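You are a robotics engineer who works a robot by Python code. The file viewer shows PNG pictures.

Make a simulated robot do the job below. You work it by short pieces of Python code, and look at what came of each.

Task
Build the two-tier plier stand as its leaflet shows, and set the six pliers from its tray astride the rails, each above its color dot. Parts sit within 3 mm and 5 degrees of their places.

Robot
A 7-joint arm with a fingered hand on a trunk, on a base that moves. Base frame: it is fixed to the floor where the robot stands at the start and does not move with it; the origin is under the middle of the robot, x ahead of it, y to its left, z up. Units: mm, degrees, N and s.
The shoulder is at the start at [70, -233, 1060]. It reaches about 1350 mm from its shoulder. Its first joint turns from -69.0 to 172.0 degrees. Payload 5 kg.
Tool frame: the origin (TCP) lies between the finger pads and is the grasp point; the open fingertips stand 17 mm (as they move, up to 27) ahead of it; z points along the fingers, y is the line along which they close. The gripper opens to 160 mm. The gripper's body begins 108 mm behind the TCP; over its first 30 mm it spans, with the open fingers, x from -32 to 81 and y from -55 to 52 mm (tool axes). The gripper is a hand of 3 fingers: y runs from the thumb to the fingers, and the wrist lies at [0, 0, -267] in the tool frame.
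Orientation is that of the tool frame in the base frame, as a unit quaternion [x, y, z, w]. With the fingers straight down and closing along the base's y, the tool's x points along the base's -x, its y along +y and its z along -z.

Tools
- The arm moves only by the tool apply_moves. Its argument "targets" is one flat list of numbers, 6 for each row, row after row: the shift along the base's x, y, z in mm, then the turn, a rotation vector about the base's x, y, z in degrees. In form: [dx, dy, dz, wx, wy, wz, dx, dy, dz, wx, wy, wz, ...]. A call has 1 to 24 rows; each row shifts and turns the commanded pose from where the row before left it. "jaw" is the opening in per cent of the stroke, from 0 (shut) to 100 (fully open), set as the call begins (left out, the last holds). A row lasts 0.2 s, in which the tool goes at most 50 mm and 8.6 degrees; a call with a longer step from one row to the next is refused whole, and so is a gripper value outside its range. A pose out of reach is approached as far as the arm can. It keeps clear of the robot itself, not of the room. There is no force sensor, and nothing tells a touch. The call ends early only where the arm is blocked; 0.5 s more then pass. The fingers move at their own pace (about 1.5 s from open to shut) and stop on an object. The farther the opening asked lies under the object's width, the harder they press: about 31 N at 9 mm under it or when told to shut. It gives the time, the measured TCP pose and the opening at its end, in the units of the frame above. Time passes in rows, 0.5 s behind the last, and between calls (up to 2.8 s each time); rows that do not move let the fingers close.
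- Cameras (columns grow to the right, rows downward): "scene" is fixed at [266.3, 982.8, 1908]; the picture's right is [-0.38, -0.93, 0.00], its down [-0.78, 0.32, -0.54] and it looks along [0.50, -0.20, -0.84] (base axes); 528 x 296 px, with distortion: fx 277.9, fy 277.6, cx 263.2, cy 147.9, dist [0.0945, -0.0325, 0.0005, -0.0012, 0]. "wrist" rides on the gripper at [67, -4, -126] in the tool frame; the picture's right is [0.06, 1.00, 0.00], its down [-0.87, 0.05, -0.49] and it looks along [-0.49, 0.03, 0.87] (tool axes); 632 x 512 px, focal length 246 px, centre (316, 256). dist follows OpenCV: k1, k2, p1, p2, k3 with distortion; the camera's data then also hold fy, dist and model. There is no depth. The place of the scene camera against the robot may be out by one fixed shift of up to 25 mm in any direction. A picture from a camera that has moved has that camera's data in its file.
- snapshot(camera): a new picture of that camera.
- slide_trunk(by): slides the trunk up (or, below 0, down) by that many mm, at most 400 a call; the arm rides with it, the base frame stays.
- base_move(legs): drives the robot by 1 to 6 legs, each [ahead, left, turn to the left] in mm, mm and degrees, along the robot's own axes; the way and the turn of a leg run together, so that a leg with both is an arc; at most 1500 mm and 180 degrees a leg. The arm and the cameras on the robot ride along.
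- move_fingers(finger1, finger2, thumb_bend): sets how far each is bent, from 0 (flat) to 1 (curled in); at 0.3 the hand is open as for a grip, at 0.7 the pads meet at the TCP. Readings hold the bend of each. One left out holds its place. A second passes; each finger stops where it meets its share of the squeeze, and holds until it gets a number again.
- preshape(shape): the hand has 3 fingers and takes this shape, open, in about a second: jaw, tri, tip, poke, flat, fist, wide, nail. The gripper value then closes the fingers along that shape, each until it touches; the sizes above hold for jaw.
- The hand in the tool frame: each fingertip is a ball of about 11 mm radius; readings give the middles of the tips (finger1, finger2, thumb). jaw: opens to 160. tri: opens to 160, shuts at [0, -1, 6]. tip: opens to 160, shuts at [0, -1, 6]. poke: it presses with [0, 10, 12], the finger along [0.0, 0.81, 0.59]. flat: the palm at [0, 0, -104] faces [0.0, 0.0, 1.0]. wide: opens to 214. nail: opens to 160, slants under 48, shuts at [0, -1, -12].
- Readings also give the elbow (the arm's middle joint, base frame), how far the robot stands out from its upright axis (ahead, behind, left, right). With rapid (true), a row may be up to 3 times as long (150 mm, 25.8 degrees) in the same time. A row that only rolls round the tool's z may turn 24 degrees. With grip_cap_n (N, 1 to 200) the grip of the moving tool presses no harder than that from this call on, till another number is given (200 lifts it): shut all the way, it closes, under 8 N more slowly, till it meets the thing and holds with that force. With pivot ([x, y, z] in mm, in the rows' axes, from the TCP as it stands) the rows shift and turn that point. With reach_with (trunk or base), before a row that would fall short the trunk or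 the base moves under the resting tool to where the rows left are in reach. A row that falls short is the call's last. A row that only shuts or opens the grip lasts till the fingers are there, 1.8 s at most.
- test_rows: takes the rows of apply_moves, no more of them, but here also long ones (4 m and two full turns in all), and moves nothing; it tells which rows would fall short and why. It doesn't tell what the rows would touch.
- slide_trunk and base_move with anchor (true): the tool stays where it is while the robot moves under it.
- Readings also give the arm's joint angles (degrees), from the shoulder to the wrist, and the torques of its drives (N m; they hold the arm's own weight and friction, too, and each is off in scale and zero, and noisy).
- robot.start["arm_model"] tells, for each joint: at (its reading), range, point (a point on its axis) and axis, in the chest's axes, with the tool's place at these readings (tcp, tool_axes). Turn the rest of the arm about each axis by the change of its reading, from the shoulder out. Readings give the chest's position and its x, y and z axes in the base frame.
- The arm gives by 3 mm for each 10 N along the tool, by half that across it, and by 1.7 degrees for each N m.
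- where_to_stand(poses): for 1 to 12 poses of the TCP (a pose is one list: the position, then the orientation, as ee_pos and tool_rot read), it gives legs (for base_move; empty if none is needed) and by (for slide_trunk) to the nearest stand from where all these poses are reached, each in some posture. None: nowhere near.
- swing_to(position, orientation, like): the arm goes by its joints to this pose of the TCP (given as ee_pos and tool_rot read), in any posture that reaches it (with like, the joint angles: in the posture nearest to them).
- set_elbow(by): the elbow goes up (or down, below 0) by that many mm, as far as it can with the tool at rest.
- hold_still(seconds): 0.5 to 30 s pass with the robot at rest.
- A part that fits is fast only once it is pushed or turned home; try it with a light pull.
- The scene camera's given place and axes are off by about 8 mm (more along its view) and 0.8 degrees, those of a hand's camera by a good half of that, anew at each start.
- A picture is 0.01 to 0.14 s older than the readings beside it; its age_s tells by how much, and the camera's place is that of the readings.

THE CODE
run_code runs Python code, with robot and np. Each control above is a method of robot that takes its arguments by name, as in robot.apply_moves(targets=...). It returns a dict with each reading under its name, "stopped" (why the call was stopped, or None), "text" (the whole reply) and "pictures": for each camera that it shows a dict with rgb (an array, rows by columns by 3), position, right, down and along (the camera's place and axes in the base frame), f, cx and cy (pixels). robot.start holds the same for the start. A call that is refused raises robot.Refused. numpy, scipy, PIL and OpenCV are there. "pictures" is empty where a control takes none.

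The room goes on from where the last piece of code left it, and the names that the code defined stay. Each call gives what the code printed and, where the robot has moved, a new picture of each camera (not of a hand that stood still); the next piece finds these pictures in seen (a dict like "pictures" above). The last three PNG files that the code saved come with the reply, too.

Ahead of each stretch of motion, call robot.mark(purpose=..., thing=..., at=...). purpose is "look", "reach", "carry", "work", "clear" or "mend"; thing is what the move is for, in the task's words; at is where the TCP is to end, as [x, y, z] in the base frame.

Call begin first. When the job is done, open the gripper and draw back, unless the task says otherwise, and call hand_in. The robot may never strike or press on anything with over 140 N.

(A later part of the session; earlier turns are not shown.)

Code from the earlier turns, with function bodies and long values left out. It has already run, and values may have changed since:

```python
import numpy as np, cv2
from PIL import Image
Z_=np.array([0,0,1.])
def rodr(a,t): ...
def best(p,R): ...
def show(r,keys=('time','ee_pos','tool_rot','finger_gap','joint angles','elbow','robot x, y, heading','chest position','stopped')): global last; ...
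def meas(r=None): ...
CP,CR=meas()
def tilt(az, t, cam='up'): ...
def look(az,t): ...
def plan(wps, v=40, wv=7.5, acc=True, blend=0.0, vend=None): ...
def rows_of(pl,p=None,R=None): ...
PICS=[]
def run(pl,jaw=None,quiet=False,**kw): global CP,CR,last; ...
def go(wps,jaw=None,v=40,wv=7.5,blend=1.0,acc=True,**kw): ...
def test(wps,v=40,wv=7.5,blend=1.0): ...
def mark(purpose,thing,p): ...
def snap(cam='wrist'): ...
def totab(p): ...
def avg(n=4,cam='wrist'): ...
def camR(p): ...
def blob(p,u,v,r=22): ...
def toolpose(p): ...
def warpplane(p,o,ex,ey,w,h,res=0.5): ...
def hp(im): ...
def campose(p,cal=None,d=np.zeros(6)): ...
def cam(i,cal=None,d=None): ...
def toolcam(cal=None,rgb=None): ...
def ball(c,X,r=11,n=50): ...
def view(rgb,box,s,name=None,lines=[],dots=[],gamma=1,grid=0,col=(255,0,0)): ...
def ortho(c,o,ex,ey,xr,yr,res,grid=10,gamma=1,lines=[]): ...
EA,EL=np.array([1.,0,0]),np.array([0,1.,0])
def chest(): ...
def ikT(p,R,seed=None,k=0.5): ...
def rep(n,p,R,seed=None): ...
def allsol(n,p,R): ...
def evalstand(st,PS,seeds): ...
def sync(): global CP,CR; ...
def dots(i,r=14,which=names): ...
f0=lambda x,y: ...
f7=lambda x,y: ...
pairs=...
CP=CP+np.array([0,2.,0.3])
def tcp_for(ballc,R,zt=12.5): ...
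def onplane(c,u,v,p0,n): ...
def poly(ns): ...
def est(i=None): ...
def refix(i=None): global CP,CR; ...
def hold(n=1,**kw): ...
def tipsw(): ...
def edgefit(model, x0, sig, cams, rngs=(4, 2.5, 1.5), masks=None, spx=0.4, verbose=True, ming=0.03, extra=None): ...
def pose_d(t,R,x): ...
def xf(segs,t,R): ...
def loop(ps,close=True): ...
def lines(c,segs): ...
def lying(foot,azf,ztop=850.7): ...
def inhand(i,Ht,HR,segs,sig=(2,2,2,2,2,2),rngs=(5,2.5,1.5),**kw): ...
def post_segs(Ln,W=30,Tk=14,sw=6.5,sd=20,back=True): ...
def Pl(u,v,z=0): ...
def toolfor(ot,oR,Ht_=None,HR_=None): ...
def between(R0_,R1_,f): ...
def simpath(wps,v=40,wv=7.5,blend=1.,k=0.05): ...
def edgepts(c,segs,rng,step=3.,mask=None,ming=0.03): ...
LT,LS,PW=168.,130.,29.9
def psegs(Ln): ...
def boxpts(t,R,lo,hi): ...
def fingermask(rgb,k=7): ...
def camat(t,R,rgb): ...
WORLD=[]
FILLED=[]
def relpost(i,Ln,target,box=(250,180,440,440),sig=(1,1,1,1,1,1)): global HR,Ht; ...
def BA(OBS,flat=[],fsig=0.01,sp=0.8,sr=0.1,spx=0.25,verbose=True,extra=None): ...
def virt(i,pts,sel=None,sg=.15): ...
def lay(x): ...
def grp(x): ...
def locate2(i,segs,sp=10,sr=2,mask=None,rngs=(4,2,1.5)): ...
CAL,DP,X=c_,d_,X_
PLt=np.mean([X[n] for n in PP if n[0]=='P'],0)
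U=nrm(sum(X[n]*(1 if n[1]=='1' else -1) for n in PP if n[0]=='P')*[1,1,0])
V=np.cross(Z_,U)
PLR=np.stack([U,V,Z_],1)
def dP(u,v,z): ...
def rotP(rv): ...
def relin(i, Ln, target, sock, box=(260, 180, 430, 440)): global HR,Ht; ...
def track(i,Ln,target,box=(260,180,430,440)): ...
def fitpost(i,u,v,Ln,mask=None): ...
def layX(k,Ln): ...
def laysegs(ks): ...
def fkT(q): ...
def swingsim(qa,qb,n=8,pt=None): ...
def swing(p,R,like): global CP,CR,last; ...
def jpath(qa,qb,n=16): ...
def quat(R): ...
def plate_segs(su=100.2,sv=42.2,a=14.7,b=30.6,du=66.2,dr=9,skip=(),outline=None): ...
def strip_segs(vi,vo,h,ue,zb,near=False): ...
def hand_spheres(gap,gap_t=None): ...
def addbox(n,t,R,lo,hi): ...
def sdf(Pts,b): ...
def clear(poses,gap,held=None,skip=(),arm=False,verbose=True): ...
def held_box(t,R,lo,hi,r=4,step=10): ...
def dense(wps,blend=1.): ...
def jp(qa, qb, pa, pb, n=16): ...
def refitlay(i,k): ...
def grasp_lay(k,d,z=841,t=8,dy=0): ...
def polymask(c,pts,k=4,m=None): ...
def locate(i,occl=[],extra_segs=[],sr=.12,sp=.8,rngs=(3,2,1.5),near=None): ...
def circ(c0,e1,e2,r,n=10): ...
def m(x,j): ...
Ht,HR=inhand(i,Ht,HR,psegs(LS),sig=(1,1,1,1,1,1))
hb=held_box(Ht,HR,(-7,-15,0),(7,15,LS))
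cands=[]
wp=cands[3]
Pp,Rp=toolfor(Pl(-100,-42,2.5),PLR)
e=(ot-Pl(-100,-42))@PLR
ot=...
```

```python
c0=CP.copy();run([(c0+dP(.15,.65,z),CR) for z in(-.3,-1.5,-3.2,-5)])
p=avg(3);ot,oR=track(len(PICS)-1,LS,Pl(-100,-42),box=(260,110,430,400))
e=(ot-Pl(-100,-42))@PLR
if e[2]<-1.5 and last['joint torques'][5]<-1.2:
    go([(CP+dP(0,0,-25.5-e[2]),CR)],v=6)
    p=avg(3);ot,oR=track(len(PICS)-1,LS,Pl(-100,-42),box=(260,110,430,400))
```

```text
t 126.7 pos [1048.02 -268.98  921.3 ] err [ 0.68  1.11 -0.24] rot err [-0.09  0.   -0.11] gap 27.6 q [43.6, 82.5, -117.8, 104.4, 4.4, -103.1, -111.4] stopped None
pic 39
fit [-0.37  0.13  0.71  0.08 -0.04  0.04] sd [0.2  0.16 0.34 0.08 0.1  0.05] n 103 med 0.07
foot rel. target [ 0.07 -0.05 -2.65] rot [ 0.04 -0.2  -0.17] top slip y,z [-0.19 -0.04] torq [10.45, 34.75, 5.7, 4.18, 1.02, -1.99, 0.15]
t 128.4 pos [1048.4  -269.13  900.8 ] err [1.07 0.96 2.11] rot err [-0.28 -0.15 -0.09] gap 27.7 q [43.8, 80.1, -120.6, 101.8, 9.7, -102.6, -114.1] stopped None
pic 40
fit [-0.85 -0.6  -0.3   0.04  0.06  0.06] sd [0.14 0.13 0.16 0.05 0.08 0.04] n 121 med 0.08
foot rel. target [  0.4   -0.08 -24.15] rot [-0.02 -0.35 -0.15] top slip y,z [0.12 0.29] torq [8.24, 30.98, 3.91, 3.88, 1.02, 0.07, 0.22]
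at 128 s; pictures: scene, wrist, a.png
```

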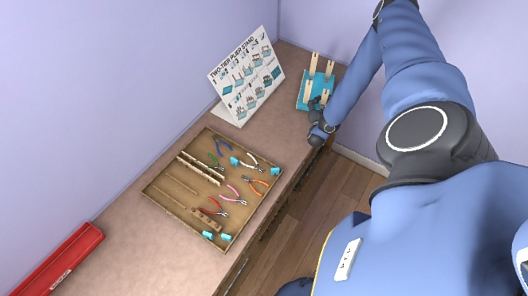

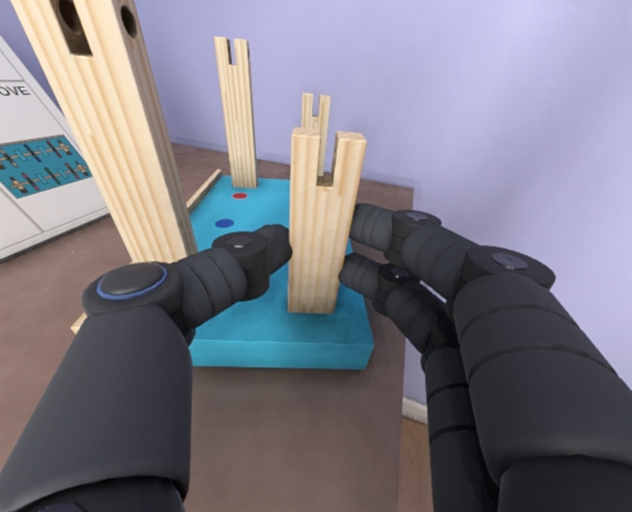

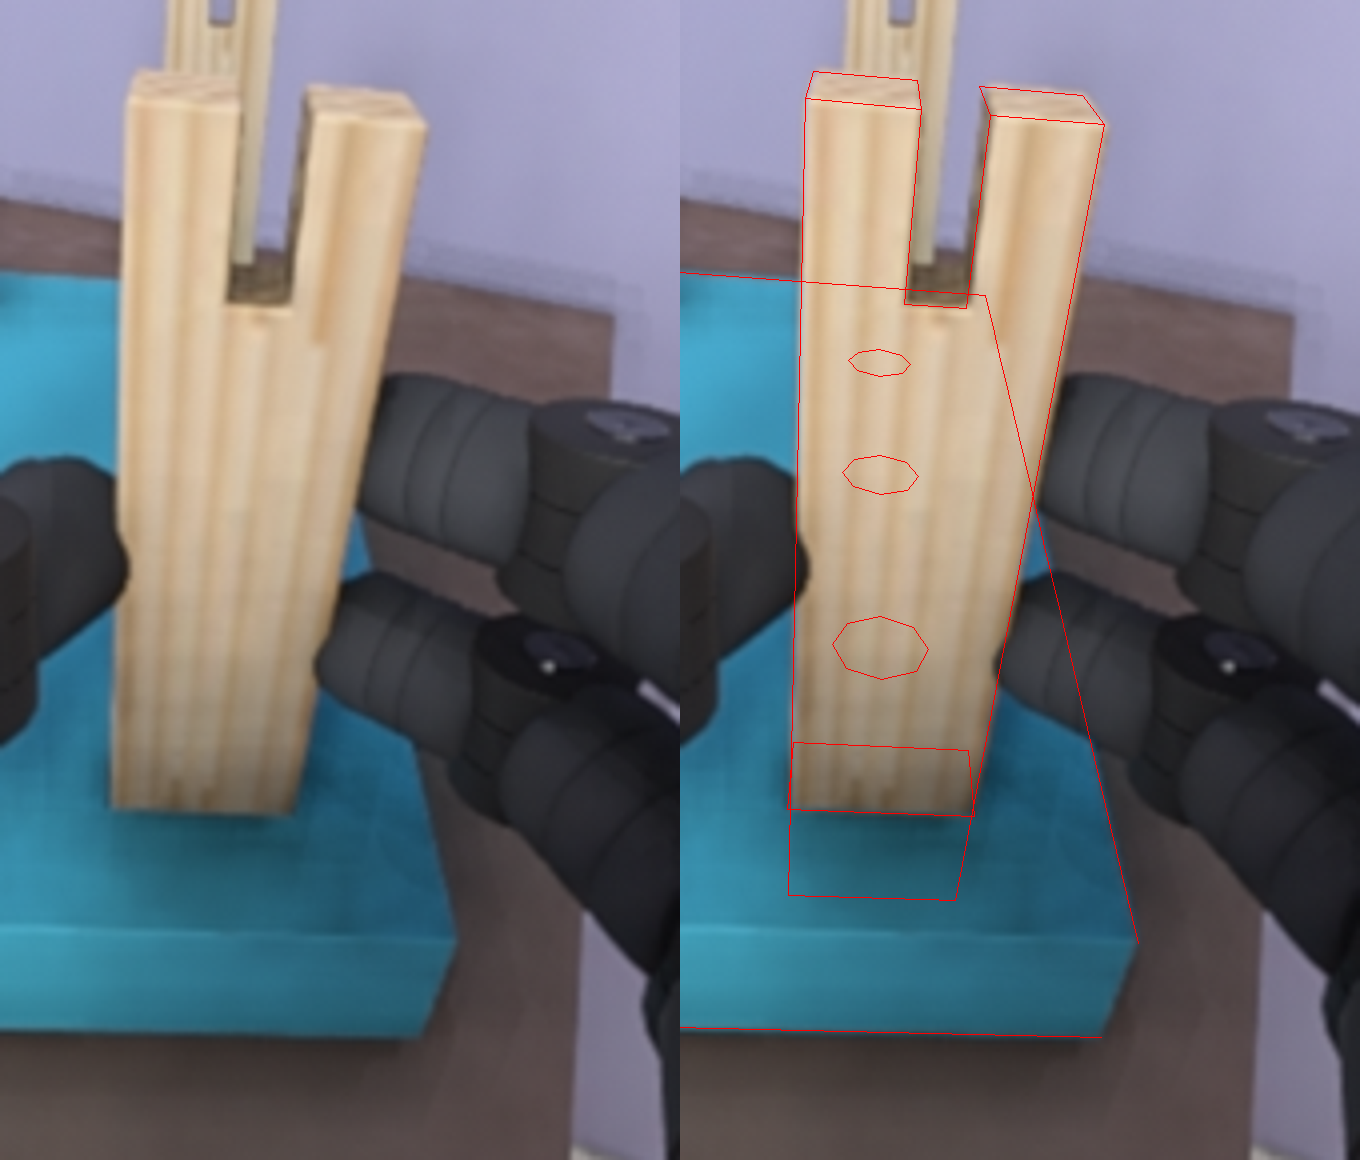

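```python
FILLED.append((-1,-1));WORLD.append(boxpts(Pl(-100,-42),PLR,(-7,-15,0),(7,15,106)));addbox('fL',Pl(-100,-42),PLR,(-7,-15,0),(7,15,106))
for n in pairs:
    if n[0]=='R': print(n,X[n])
Image.fromarray(np.vstack([ortho(cam(7),np.array([0,347.3,0]),EA,Z_,(1200,1470),(820,865),.2,gamma=.6),ortho(cam(7),np.array([0,314.8,0]),EA,Z_,(1200,1470),(820,865),.2,gamma=.6),ortho(cam(9),np.array([0,347.3,0]),EA,Z_,(1200,1470),(820,865),.2,gamma=.6),ortho(cam(20),np.array([0,347.3,0]),EA,Z_,(1200,1470),(820,865),.2,gamma=.6),ortho(cam(0),np.array([0,320.5,0]),EA,Z_,(1200,1470),(820,865),.2,gamma=.6)])).save('a.png')
Image.fromarray(np.vstack([ortho(cam(i),np.array([0,0,855.5]),EA,EL,(1200,1470),(300,365),.2,gamma=.8) for i in(7,8,19,21)])).save('b.png')
```

```text
R1fl [1215.12  321.49  855.11]
R1fr [1215.14  315.69  855.69]
R2fl [1215.18  353.37  855.44]
R2fr [1215.4   347.37  855.66]
R1br [1454.15  312.92  856.25]
R1bl [1455.47  318.51  854.95]
at 128 s; pictures: a.png, b.png
```

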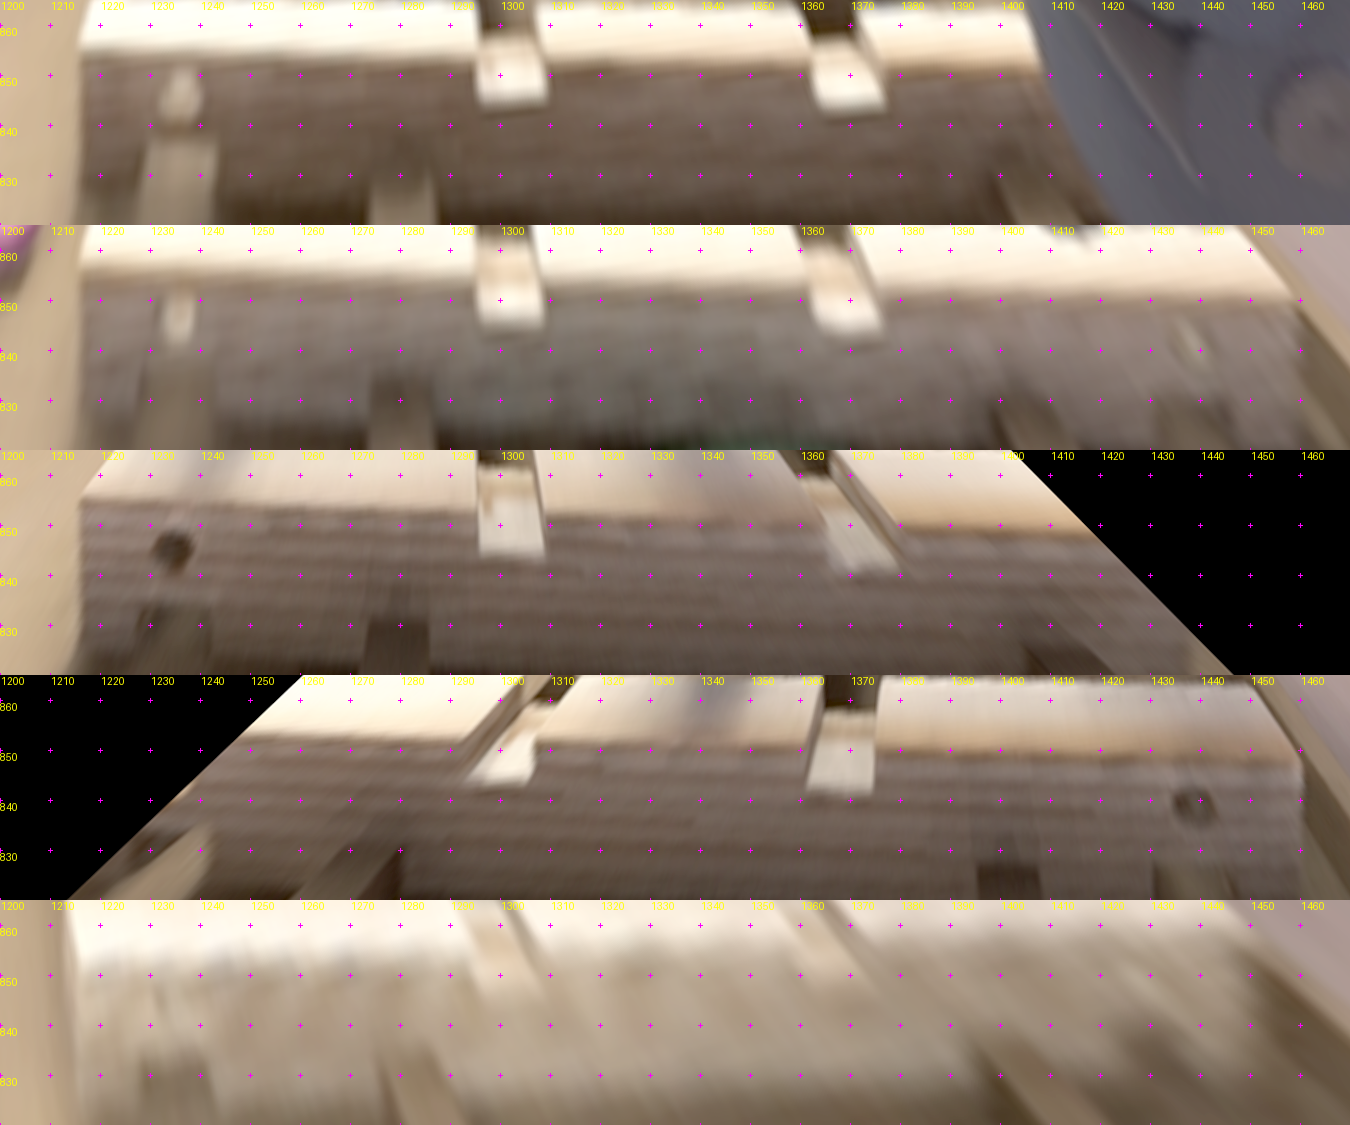

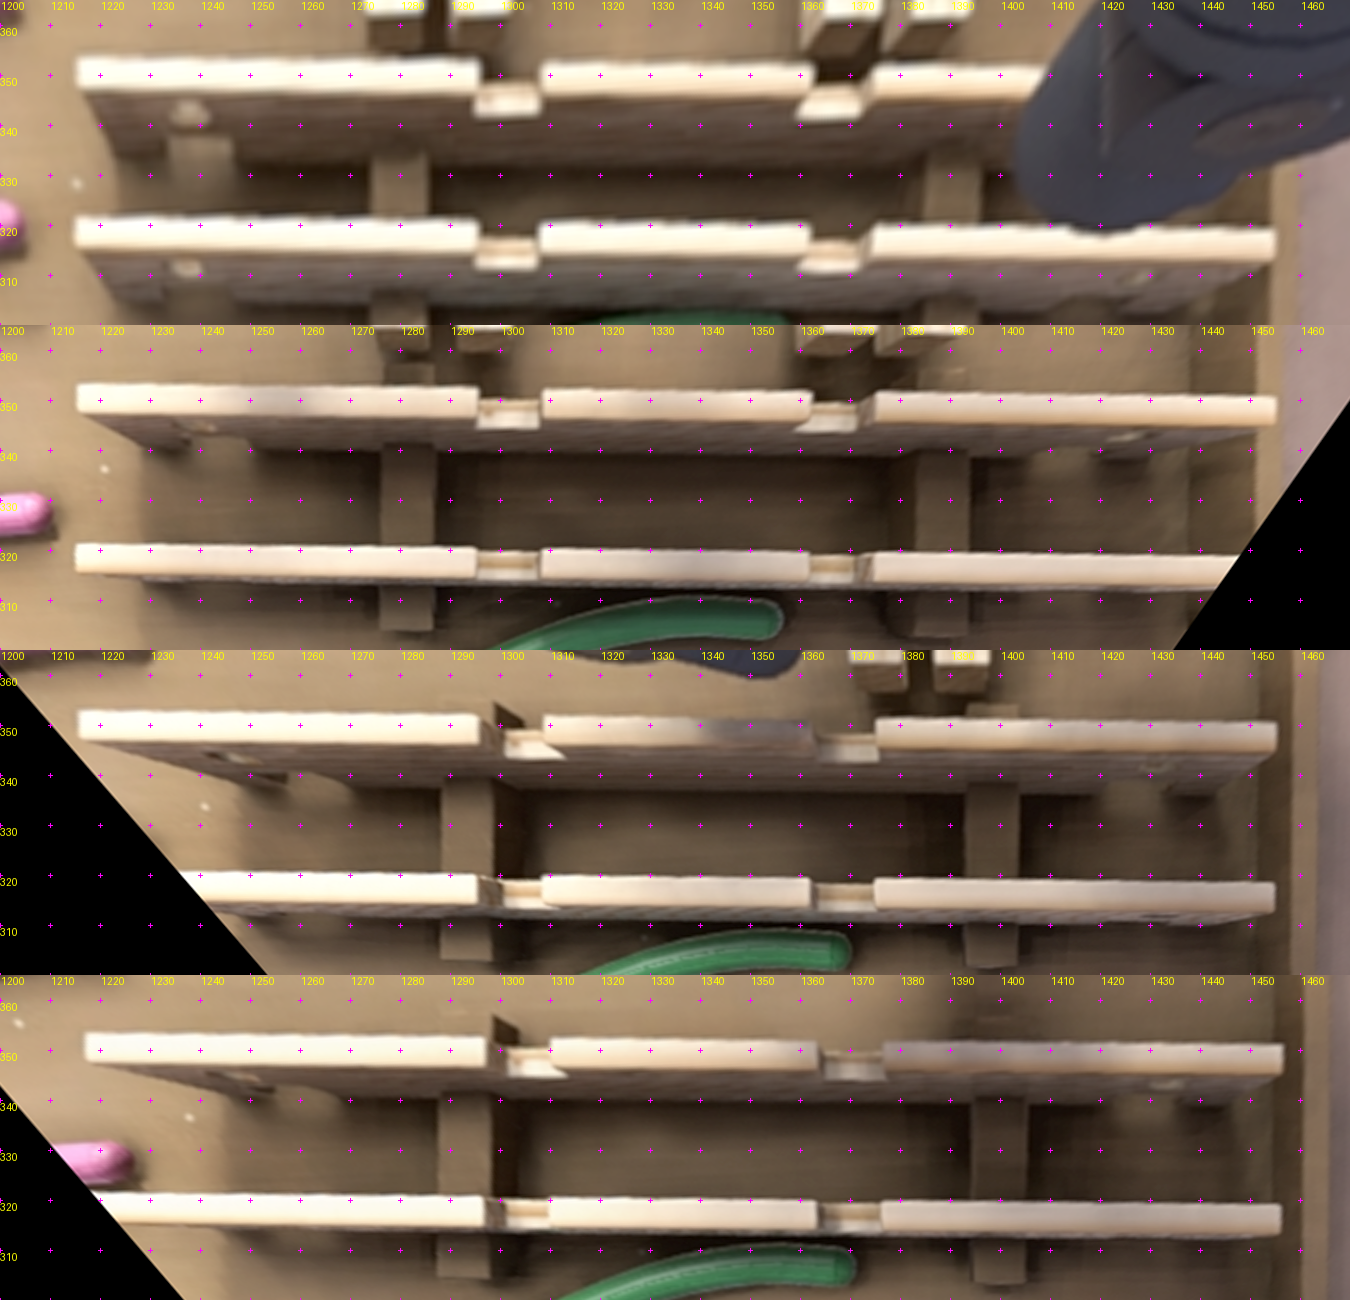

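```python
def rail_segs(side=0,L=240,Tk=6,H=30,nu=33.3,nw=13,nd=8,top=True):
    # origin: middle of the top face; x along, y across, z up. side=+-1: also that face's outline
    s_=[];h=Tk/2
    if top:
        for a,b in[(-L/2,-nu-nw/2),(-nu+nw/2,nu-nw/2),(nu+nw/2,L/2)]: s_+=loop([(a,-h,0),(b,-h,0),(b,h,0),(a,h,0)])
    if side:
        y=side*h;s_+=loop([(-L/2,y,0),(-L/2,y,-H),(-107.5,y,-H),(-107.5,y,-20),(-92.5,y,-20),(-92.5,y,-H),(92.5,y,-H),(92.5,y,-20),(107.5,y,-20),(107.5,y,-H),(L/2,y,-H),(L/2,y,0)],False)
    return s_
Rz=lambda d:rodr(Z_,np.radians(d))
RL={1:(np.array([1335,317.3,855.5]),Rz(-.65)),2:(np.array([1335.3,349.2,855.5]),Rz(-.65))}
ids=(7,8,9,19,20)
def m(x,j): return sum([xf(rail_segs(0,x[7],x[8],30,x[9],x[10]),*pose_d(*RL[k],np.r_[x[3*k-3:3*k-1],x[6],0,0,x[3*k-1]])) for k in(1,2)],[])
for i in (7,8,9): locate2(i,sum([xf(post_segs(Ln,PW,14,6.9,20,False),*layX(k,Ln)) for k,Ln in enumerate([LT,LS,LT,LS])],[]),.8,.1)
x=edgefit(m,[0]*7+[240,6,33.3,13],[1,1,.5]*2+[1.5,1,.3,.5,.5],[cam(i) for i in ids],masks=[fingermask(PICS[i]['rgb']) for i in ids],rngs=(2,1.5))
for k in(1,2): RL[k]=pose_d(*RL[k],np.r_[x[3*k-3:3*k-1],x[6],0,0,x[3*k-1]]);print(RL[k][0])
mark('clear','the second short post',CP-CR[:,2]*30)
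run([(CP+[0,0,1.5],CR)]*3,jaw=27);sync()
p1=CP-CR[:,2]*28;p2=p1-V*35+Z_*45
qa=ikT(p2,CR,k=0)[0];qb=ikT([960,-100,1010],look(70,0),[56,117,-95,125,-52,-13,-50],k=0)[0];print(qa,qb)
Rg=look(-.65,0);Pg=RL[2][0]-RL[2][1][:,0]*14+[0,1,32]
wp=[(p1,CR),(p2,CR)]+jp(qa,qb,p2,None)+[([1230,250,950],look(5,0)),(Pg,Rg)]
o=clear(dense(wp,.5),43);test(wp,blend=.5)
```

```text
fit [ 0.39 -0.69 -0.15 -0.03 -0.    0.07] sd [0.15 0.19 0.26 0.05 0.06 0.04] n 317 med 0.1
fit [-0.11  0.18 -0.02  0.02 -0.   -0.03] sd [0.05 0.07 0.12 0.04 0.05 0.02] n 366 med 0.09
fit [-0.42 -0.12  0.03  0.12  0.06 -0.01] sd [0.02 0.05 0.07 0.03 0.03 0.02] n 421 med 0.14
fit [  0.07  -0.48   0.07   0.1   -0.37   0.09  -0.11 239.65   5.56  33.28  13.17] sd [0.02 0.01 0.   0.03 0.01 0.01 0.03 0.08 0.01 0.02 0.03] n 2582 med 0.19
[1335.06  316.82  855.39]
[1335.4   348.83  855.39]
t 129.5 pos [1046.55 -268.82  900.3 ] err [-0.78  1.27  0.11] rot err [-0.09  0.   -0.11] gap 43.4 q [43.8, 80.3, -120.5, 102.1, 9.6, -102.7, -114.1] stopped None
[  49.49   85.49 -124.88  110.57   -0.29 -106.25 -106.  ] [ 56.33 114.11 -94.26 123.93 -53.17  -7.71 -50.01]
clear 114 {'plate': (26.2, 0, [-15.0, 32.0, 6.0]), 'tray': (29.4, 113, [15.0, 32.0, 6.0]), 'bL': (24.1, 0, [0.0, -39.0, -9.0]), 'fL': (6.9, 0, [0.0, -34.0, 4.0])}
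31 every row is in reach
fingertips at the last pose, as now bent (base frame): [[860.0, 1056.0, 881.0], [885.0, 1073.0, 881.0], [908.0, 1011.0, 883.0]]
at 129 s; pictures: scene, wrist
```

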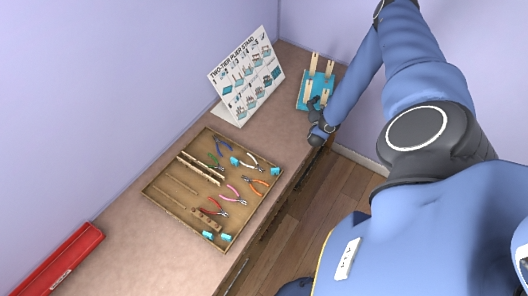

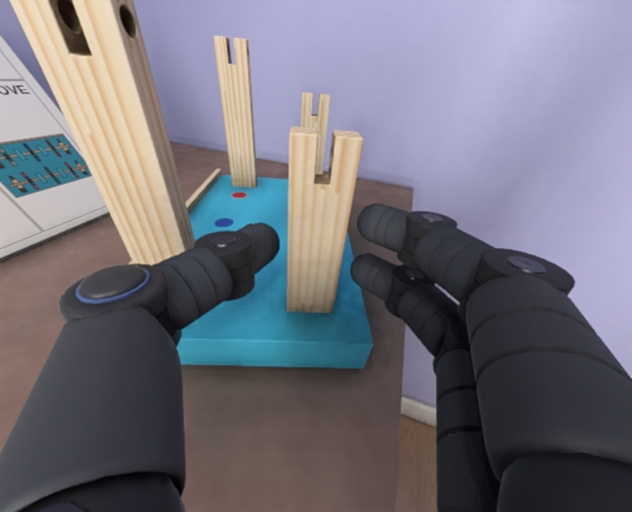

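```python
pl=plan(wp,42,7.2,True,.5)
run(pl[:8]);mark('reach','the back rail',Pg-Z_*32);run(pl[8:],jaw=10)
p=avg(3);i=len(PICS)-1
def railsegs(ks): return sum([xf(rail_segs(0,240,5.7),*RL[k]) for k in ks],[])
locate2(i,railsegs([1,2]),.8,.1,rngs=(3,2,1.5));print(last['fingertips'],last['bend'])
view(p['rgb'],(160,0,480,400),3.4,'a.png',lines=lines(cam(i),railsegs([1,2])),gamma=.7,grid=20)
```

```text
t 131.7 pos [1050.48 -218.57  913.  ] err [0.66 1.15 0.79] rot err [ 0.2  -0.15  0.07] gap 44.7 q [48.6, 97.1, -109.0, 116.4, -21.9, -66.0, -82.2] stopped None
t 136.8 pos [1319.58  349.74  887.9 ] err [-1.82 -0.22  0.51] rot err [-0.07  0.14  0.13] gap 16.2 q [65.6, 52.3, -88.9, 97.7, -73.7, -17.3, 56.6] stopped None
pic 41
fit [ 0.74  0.56 -1.01  0.03  0.04 -0.02] sd [0.08 0.06 0.1  0.1  0.06 0.01] n 405 med 0.11
[[14.9, 19.6, 6.2], [-15.4, 18.4, 5.7], [-0.4, -21.0, 5.0]] [0.66, 0.66, 0.66]
at 137 s; pictures: scene, wrist, a.png
```

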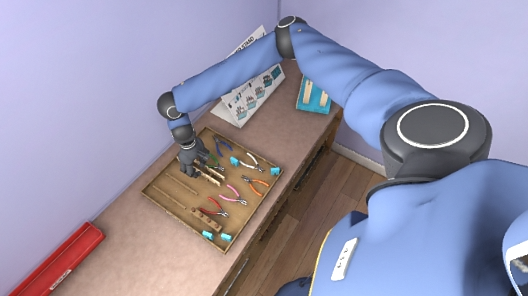

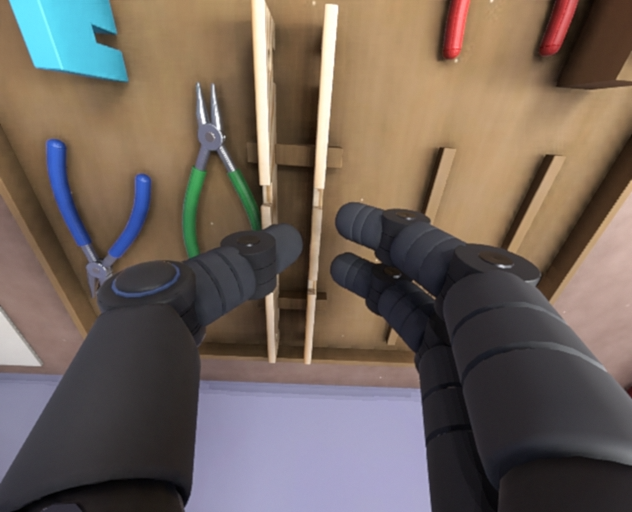

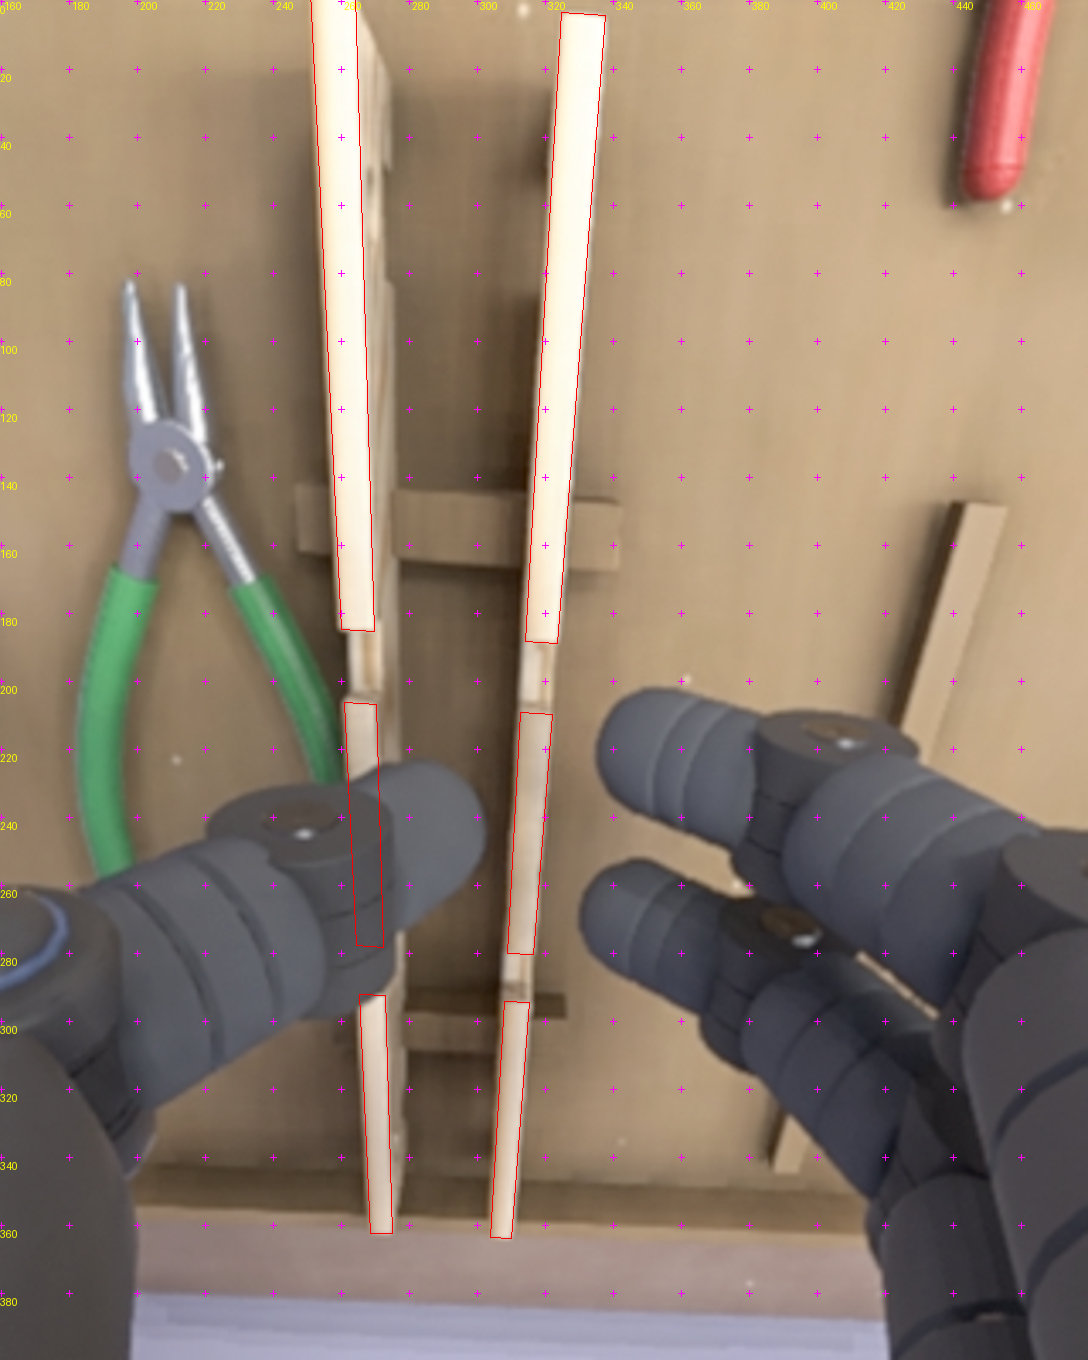

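```python
tc=toolcam()
for x_ in(12,14):
    print('th ip',onplane(tc,248,240.3,[x_,0,0],EA),'edges',onplane(tc,221,245,[x_,0,0],EA),onplane(tc,275,243,[x_,0,0],EA))
    print('f1 dip',onplane(tc,404,215.5,[15+x_,0,0],EA),onplane(tc,382,215,[15+x_,0,0],EA),onplane(tc,429,220,[15+x_,0,0],EA),'f2',onplane(tc,392,270.5,[-15+x_,0,0],EA))
    print('th mcp',onplane(tc,145,277,[x_+2,0,0],EA),'f1 pip',onplane(tc,494,259,[16+x_,0,0],EA))
tp=np.array(last['fingertips'])
view(PICS[41]['rgb'],(200,180,440,330),5,'a.png',dots=[ball(tc,t) for t in tp],gamma=.6)
```

```text
th ip [ 12.   -32.26 -16.8 ] edges [ 12.   -42.27 -22.54] [ 12.   -20.1  -18.02]
f1 dip [ 27.    35.13 -14.86] [ 27.    25.32 -15.84] [ 27.    44.52 -18.66] f2 [ -3.    37.18 -12.07]
th mcp [ 14.   -56.87 -50.42] f1 pip [ 28.    50.42 -51.9 ]
th ip [ 14.   -31.18 -20.74] edges [ 14.   -40.8  -26.24] [ 14.   -19.52 -21.9 ]
f1 dip [ 29.    32.82 -20.59] [ 29.    23.57 -21.52] [ 29.    41.67 -24.17] f2 [ -1.    35.88 -15.24]
th mcp [ 16.   -54.72 -53.12] f1 pip [ 30.    47.15 -55.63]
at 137 s; pictures: a.png
```

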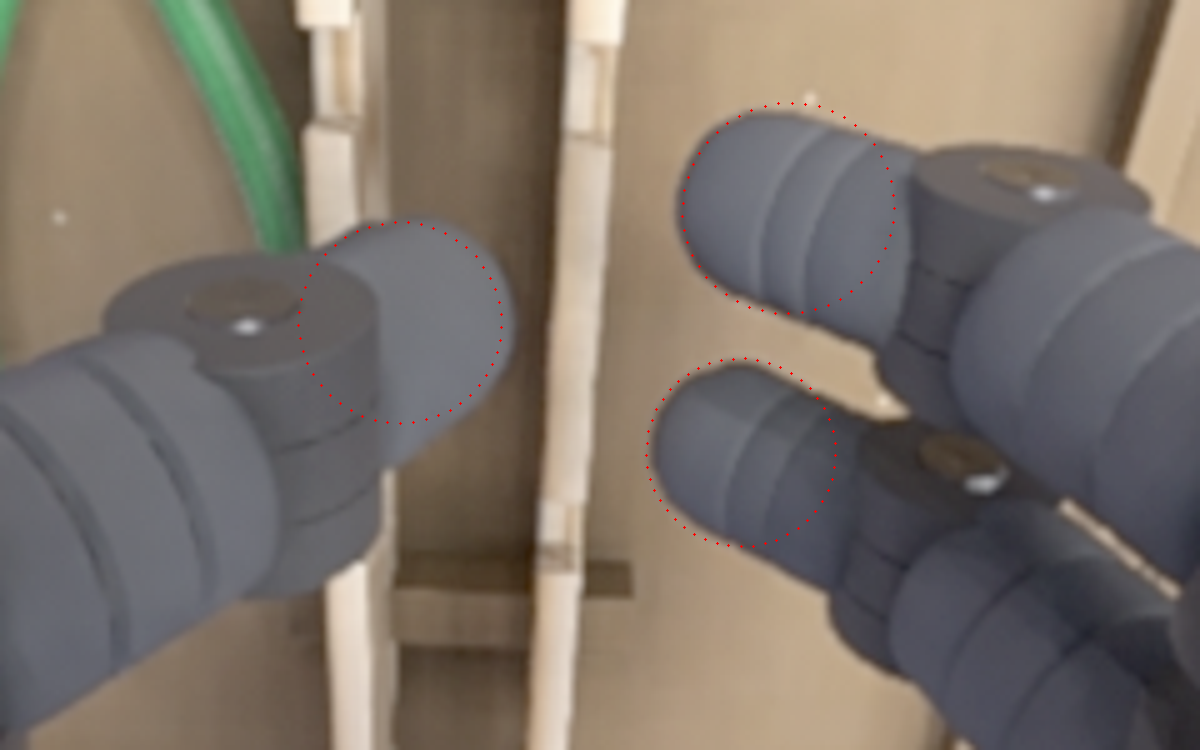

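```python
refix()
Rg=look(-.6,-3);rt,rR=RL[2]
Pg=tcp_for(rt-rR[:,0]*5+rR[:,1]*2.4-Z_*7,Rg,5.5);print(Pg)
go([(Pg+Z_*20,Rg)],jaw=5.5,v=8);print(last['fingertips'])
p=avg(2);i=len(PICS)-1;locate2(i,railsegs([1,2]),.8,.1,rngs=(3,2,1.5));refix()
t,R=est();print(t+np.array(last['fingertips'])@R.T)
go([(Pg,Rg)],v=7)
p=avg(2);i=len(PICS)-1;t,R=locate2(i,railsegs([1,2]),.8,.1,rngs=(3,2,1.5));print(t+np.array(last['fingertips'])@R.T,last['joint torques'])
view(p['rgb'],(160,0,480,420),3.2,'a.png',lines=lines(cam(i),railsegs([1,2])),gamma=.7)
```

```text
refix [-1.19 -0.05 -0.44] [-0.05  0.21  0.11]
[1330.71  351.27  853.88]
t 137.8 pos [1332.88  352.11  874.8 ] err [2.17 0.84 0.92] rot err [ 0.15 -0.53 -0.18] gap 8.1 q [65.3, 50.4, -88.7, 93.0, -74.0, -14.6, 54.2] stopped None
[[15.1, 14.1, 5.6], [-14.5, 14.3, 6.9], [0.3, -16.7, 5.2]]
pic 42
fit [ 0.11 -0.36 -0.49 -0.01 -0.01 -0.05] sd [0.08 0.04 0.1  0.1  0.06 0.01] n 403 med 0.1
refix [2.41 0.06 0.2 ] [ 0.17 -0.51 -0.19]
[[1317.99  365.66  869.19]
 [1347.5   365.46  866.6 ]
 [1332.36  334.66  868.85]]
t 139.3 pos [1331.63  351.88  854.  ] err [0.92 0.61 0.12] rot err [-0.04  0.01 -0.14] gap 8.6 q [64.1, 49.5, -89.1, 91.2, -72.9, -14.9, 53.2] stopped None
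pic 43
fit [ 0.05  0.77 -2.01  0.06 -0.13  0.45] sd [0.09 0.03 0.14 0.1  0.08 0.02] n 234 med 0.37
[[1316.57  366.92  846.75]
 [1346.07  366.99  843.95]
 [1331.24  336.05  846.39]] [40.31, 11.49, 16.09, 4.95, 0.5, -0.48, 0.13]
at 139 s; pictures: scene, wrist, a.png
```

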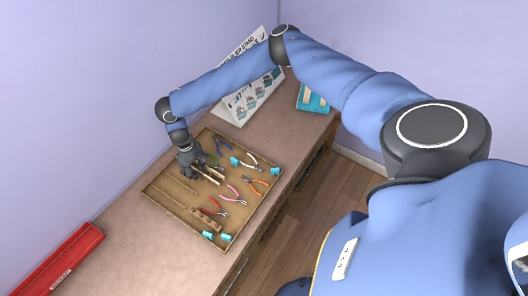

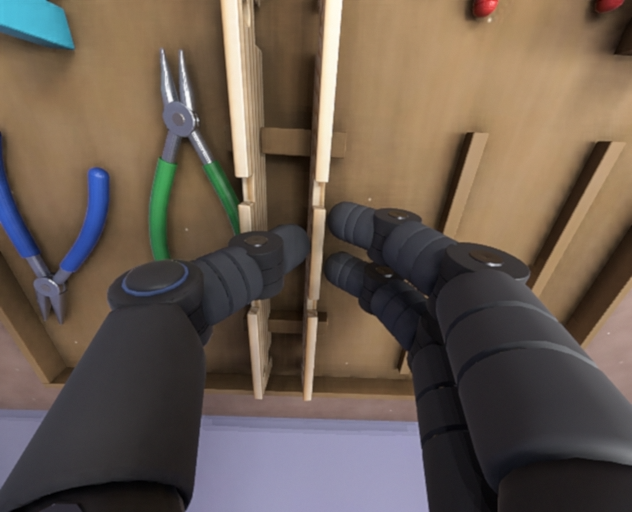

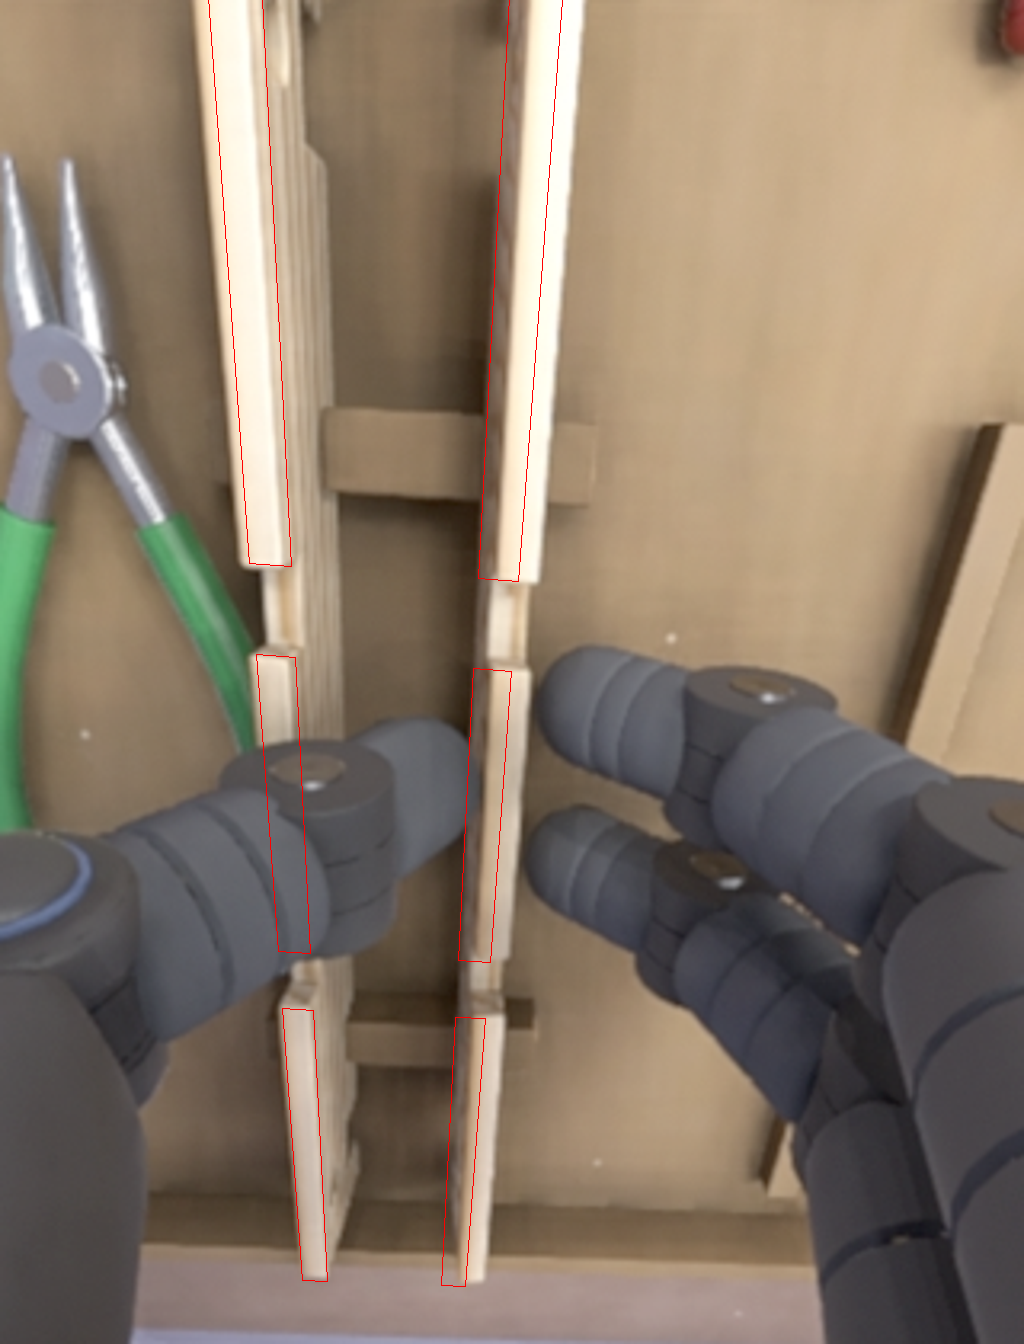

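```python
run([(CP-EL*1.8,CR)]);hold(2,jaw=0);print(last['fingertips'],last['finger_gap'])
tt,RT=meas();Ht,HR=RT.T@(RL[2][0]-tt),RT.T@RL[2][1]
mark('carry','the back rail',Pl(0,42,143))
go([(CP+Z_*45,CR)],v=14);print(last['fingertips'])
p=avg(3);i=len(PICS)-1
Ht,HR=inhand(i,Ht,HR,rail_segs(0,240,5.7),sig=(2,2,2,1,2,2),rngs=(6,3,1.5))
view(p['rgb'],(250,0,400,420),3.4,'a.png',lines=lines(toolcam(),xf(rail_segs(-1),Ht,HR)),gamma=.7)
view(p['rgb'],(250,0,400,420),3.4,'b.png',gamma=.7)
```

```text
t 140.5 pos [1330.21  350.18  855.9 ] err [-0.5   0.71  2.02] rot err [-0.04  0.01 -0.14] gap 6.9 q [64.1, 49.8, -89.0, 91.4, -73.0, -14.9, 53.1] stopped None
t 141.4 pos [1330.91  348.73  853.8 ] err [ 0.2  -0.74 -0.08] rot err [-0.04  0.01 -0.14] gap 1.5 q [64.1, 49.7, -89.0, 91.3, -72.9, -14.8, 53.0] stopped None
[[15.8, 10.9, 6.2], [-15.0, 10.9, 6.4], [0.0, -11.1, 4.4]] 1.5
t 142.7 pos [1330.82  350.    898.9 ] err [0.11 0.53 0.02] rot err [-0.23  0.19 -0.13] gap 1.5 q [69.3, 51.0, -92.2, 94.9, -74.7, -12.2, 56.4] stopped None
[[15.8, 10.9, 6.2], [-15.0, 10.9, 6.4], [0.0, -11.1, 4.4]]
pic 44
fit [ 0.14  0.58  0.43 -0.55 -0.07  0.02] sd [0.13 0.03 0.33 0.98 0.16 0.02] n 213 med 0.15
 in hand [-4.51  0.74 -2.25] [  0.29 176.92   0.79]
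at 143 s; pictures: scene, wrist, a.png, b.png
```

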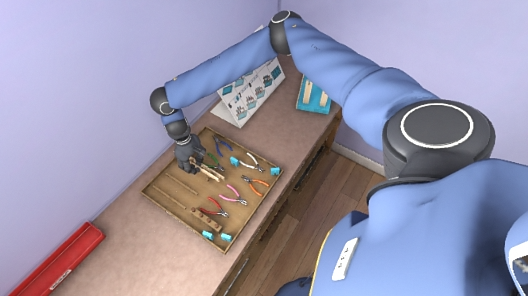

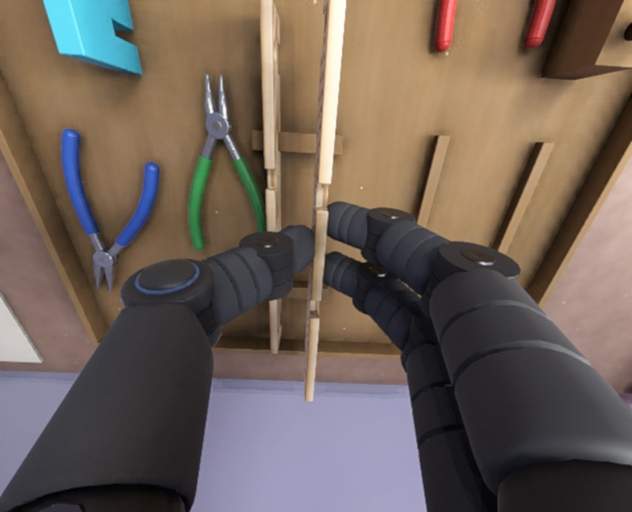

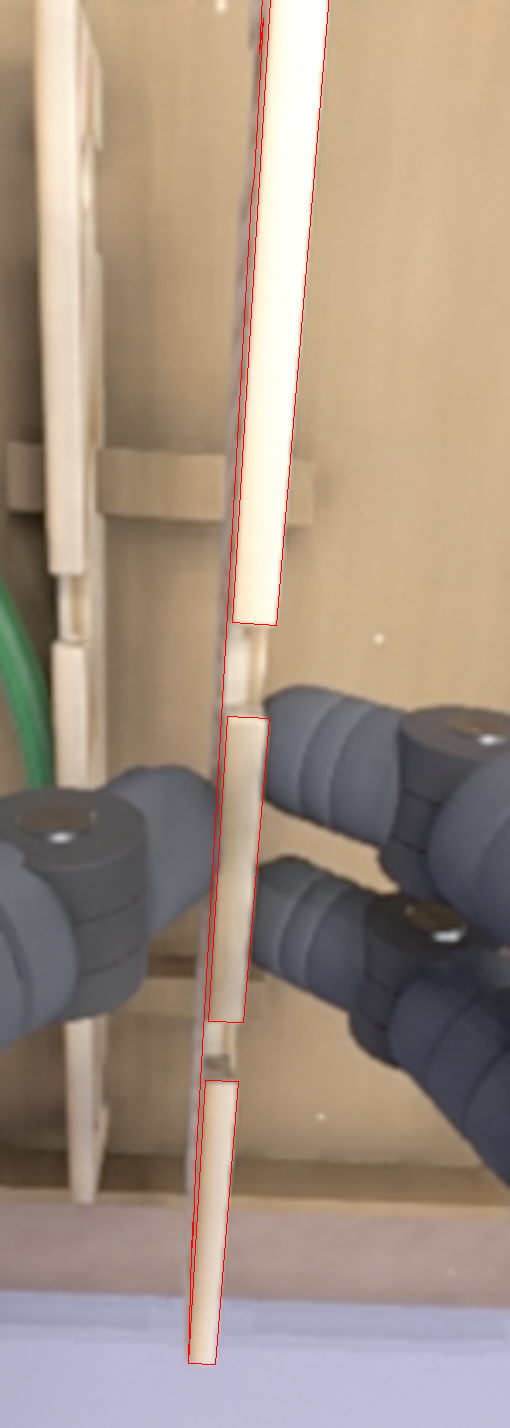

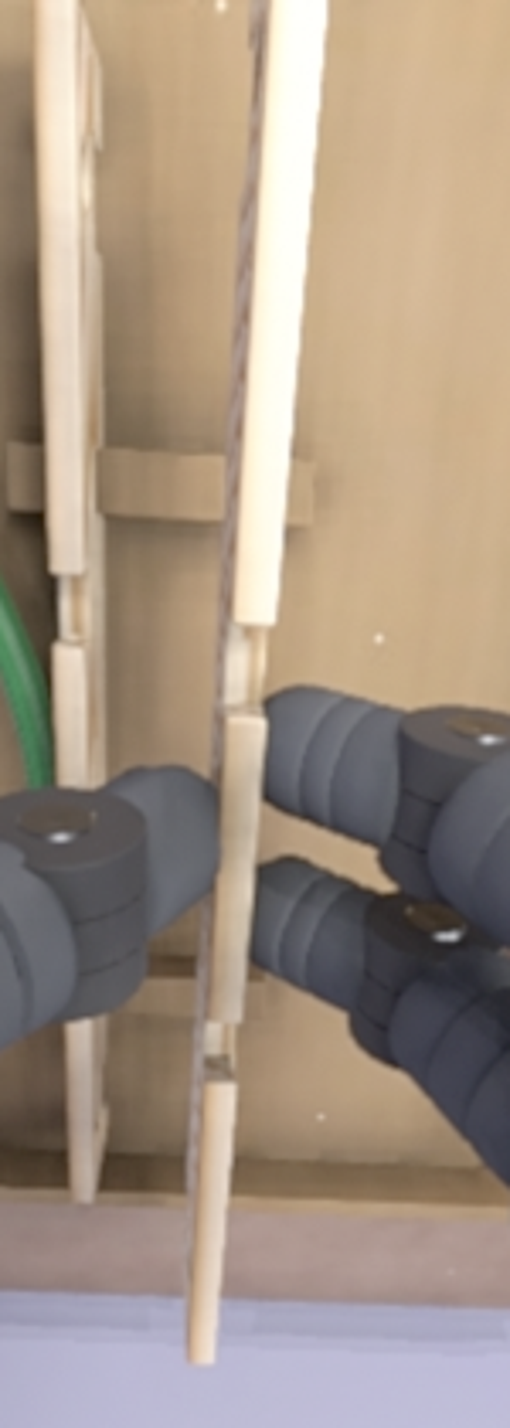

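```python
def rail_fit(i,Ht,HR,sig=(1,1,1,3,1,1),rngs=(2,1.5,1.2),mask=None,roll0=0):
    c=toolcam(rgb=PICS[i]['rgb']);m=fingermask(c['rgb'],5) if mask is None else mask
    def mod(x,j): return xf(rail_segs(0,240,x[6])+[((-90,-x[6]/2,-30),(90,-x[6]/2,-30))],*pose_d(Ht,HR,x))
    x=edgefit(mod,[0,0,0,roll0,0,0,5.7],[*sig,.3],[c],rngs,masks=[m],ming=.02)
    t,R=pose_d(Ht,HR,x);print(' in hand',t,'z axis',np.round(R[:,2],3).tolist(),'x axis',np.round(R[:,0],4).tolist());return t,R
Ht,HR=rail_fit(44,Ht,HR,roll0=-2)
view(PICS[44]['rgb'],(290,60,360,410),5,'a.png',lines=lines(toolcam(),xf(rail_segs(-1),Ht,HR)),dots=[edgefit.E[0][:,1:]],gamma=.7)
# post tops from the level views
def post_all(Ln): return post_segs(Ln,PW,14,7.1,20,False)[1:]+[((7,-PW/2,30),(7,-PW/2,Ln))]
p=None
for ids,u,v,Ln in[((36,37,38,39,40),-100,42,LT),((36,38,40),100,42,LT)]:
    x=edgefit(lambda x,j:xf(post_all(Ln),*pose_d(Pl(u,v,-24),PLR,x)),np.zeros(6),[.4,.4,.3,1.5,1.5,1],[cam(i) for i in ids],masks=[fingermask(PICS[i]['rgb'],9) for i in ids],rngs=(6,3,1.5))
    t,R=pose_d(Pl(u,v,-24),PLR,x);print(u,v,'top',(t+R[:,2]*Ln-PLt)@PLR)
Pp,Rp=toolfor(Pl(0,43,144+30+10),PLR);print(Pp)
hb=held_box(Ht,HR,(-120,-3,-30),(120,3,0),r=3)
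wp=[([1250,250,985],between(CR,Rp,.15)),([1120,-80,1060],between(CR,Rp,.8)),(Pp+Z_*22-U*60,Rp),(Pp,Rp)]
clear(dense(wp),2,hb);test(wp+[(Pp-Z_*42,Rp)]);print(simpath(wp)[::4].round())
```

```text
fit [-0.33 -0.1   1.03 -3.32  0.43  0.    5.57] sd [0.16 0.03 0.41 0.07 0.2  0.02 0.04] n 311 med 0.17
 in hand [-4.13  0.64 -3.27] z axis [0.046, 0.067, -0.997] x axis [-0.9989, 0.0033, -0.0463]
fit [ 1.75  1.02  0.17 -0.14  0.05  0.37] sd [0.18 0.12 0.02 0.05 0.07 0.05] n 1230 med 0.24
-100 42 top [-98.1   43.41 144.17]
fit [ 0.78  0.98  0.12 -1.11  6.62 10.51] sd [0.38 0.11 0.12 0.06 0.34 0.26] n 462 med 0.25
100 42 top [119.75  47.98 142.97]
[1162.49 -337.5  1030.38]
clear 78 {'tray': (35.7, 0, 'held'), 'bR': (10.0, 77, 'held'), 'bL': (10.0, 77, 'held')}
22 every row is in reach
fingertips at the last pose, as now bent (base frame): [[1143.0, 400.0, 984.0], [1167.0, 383.0, 982.0], [1142.0, 374.0, 983.0]]
[[ 70.  52. -93.  97. -74. -12.  57.   0.]
 [ 74.  67. -94. 112. -76. -10.  68.   0.]
 [ 74.  84. -93. 116. -73.  -7.  75.   0.]
 [ 74.  99. -92. 115. -70.  -3.  78.   0.]
 [ 72. 104. -91. 101. -68.   4.  74.   0.]
 [ 69. 100. -92.  79. -66.  12.  65.   0.]]
at 143 s; pictures: scene, wrist, a.png
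```

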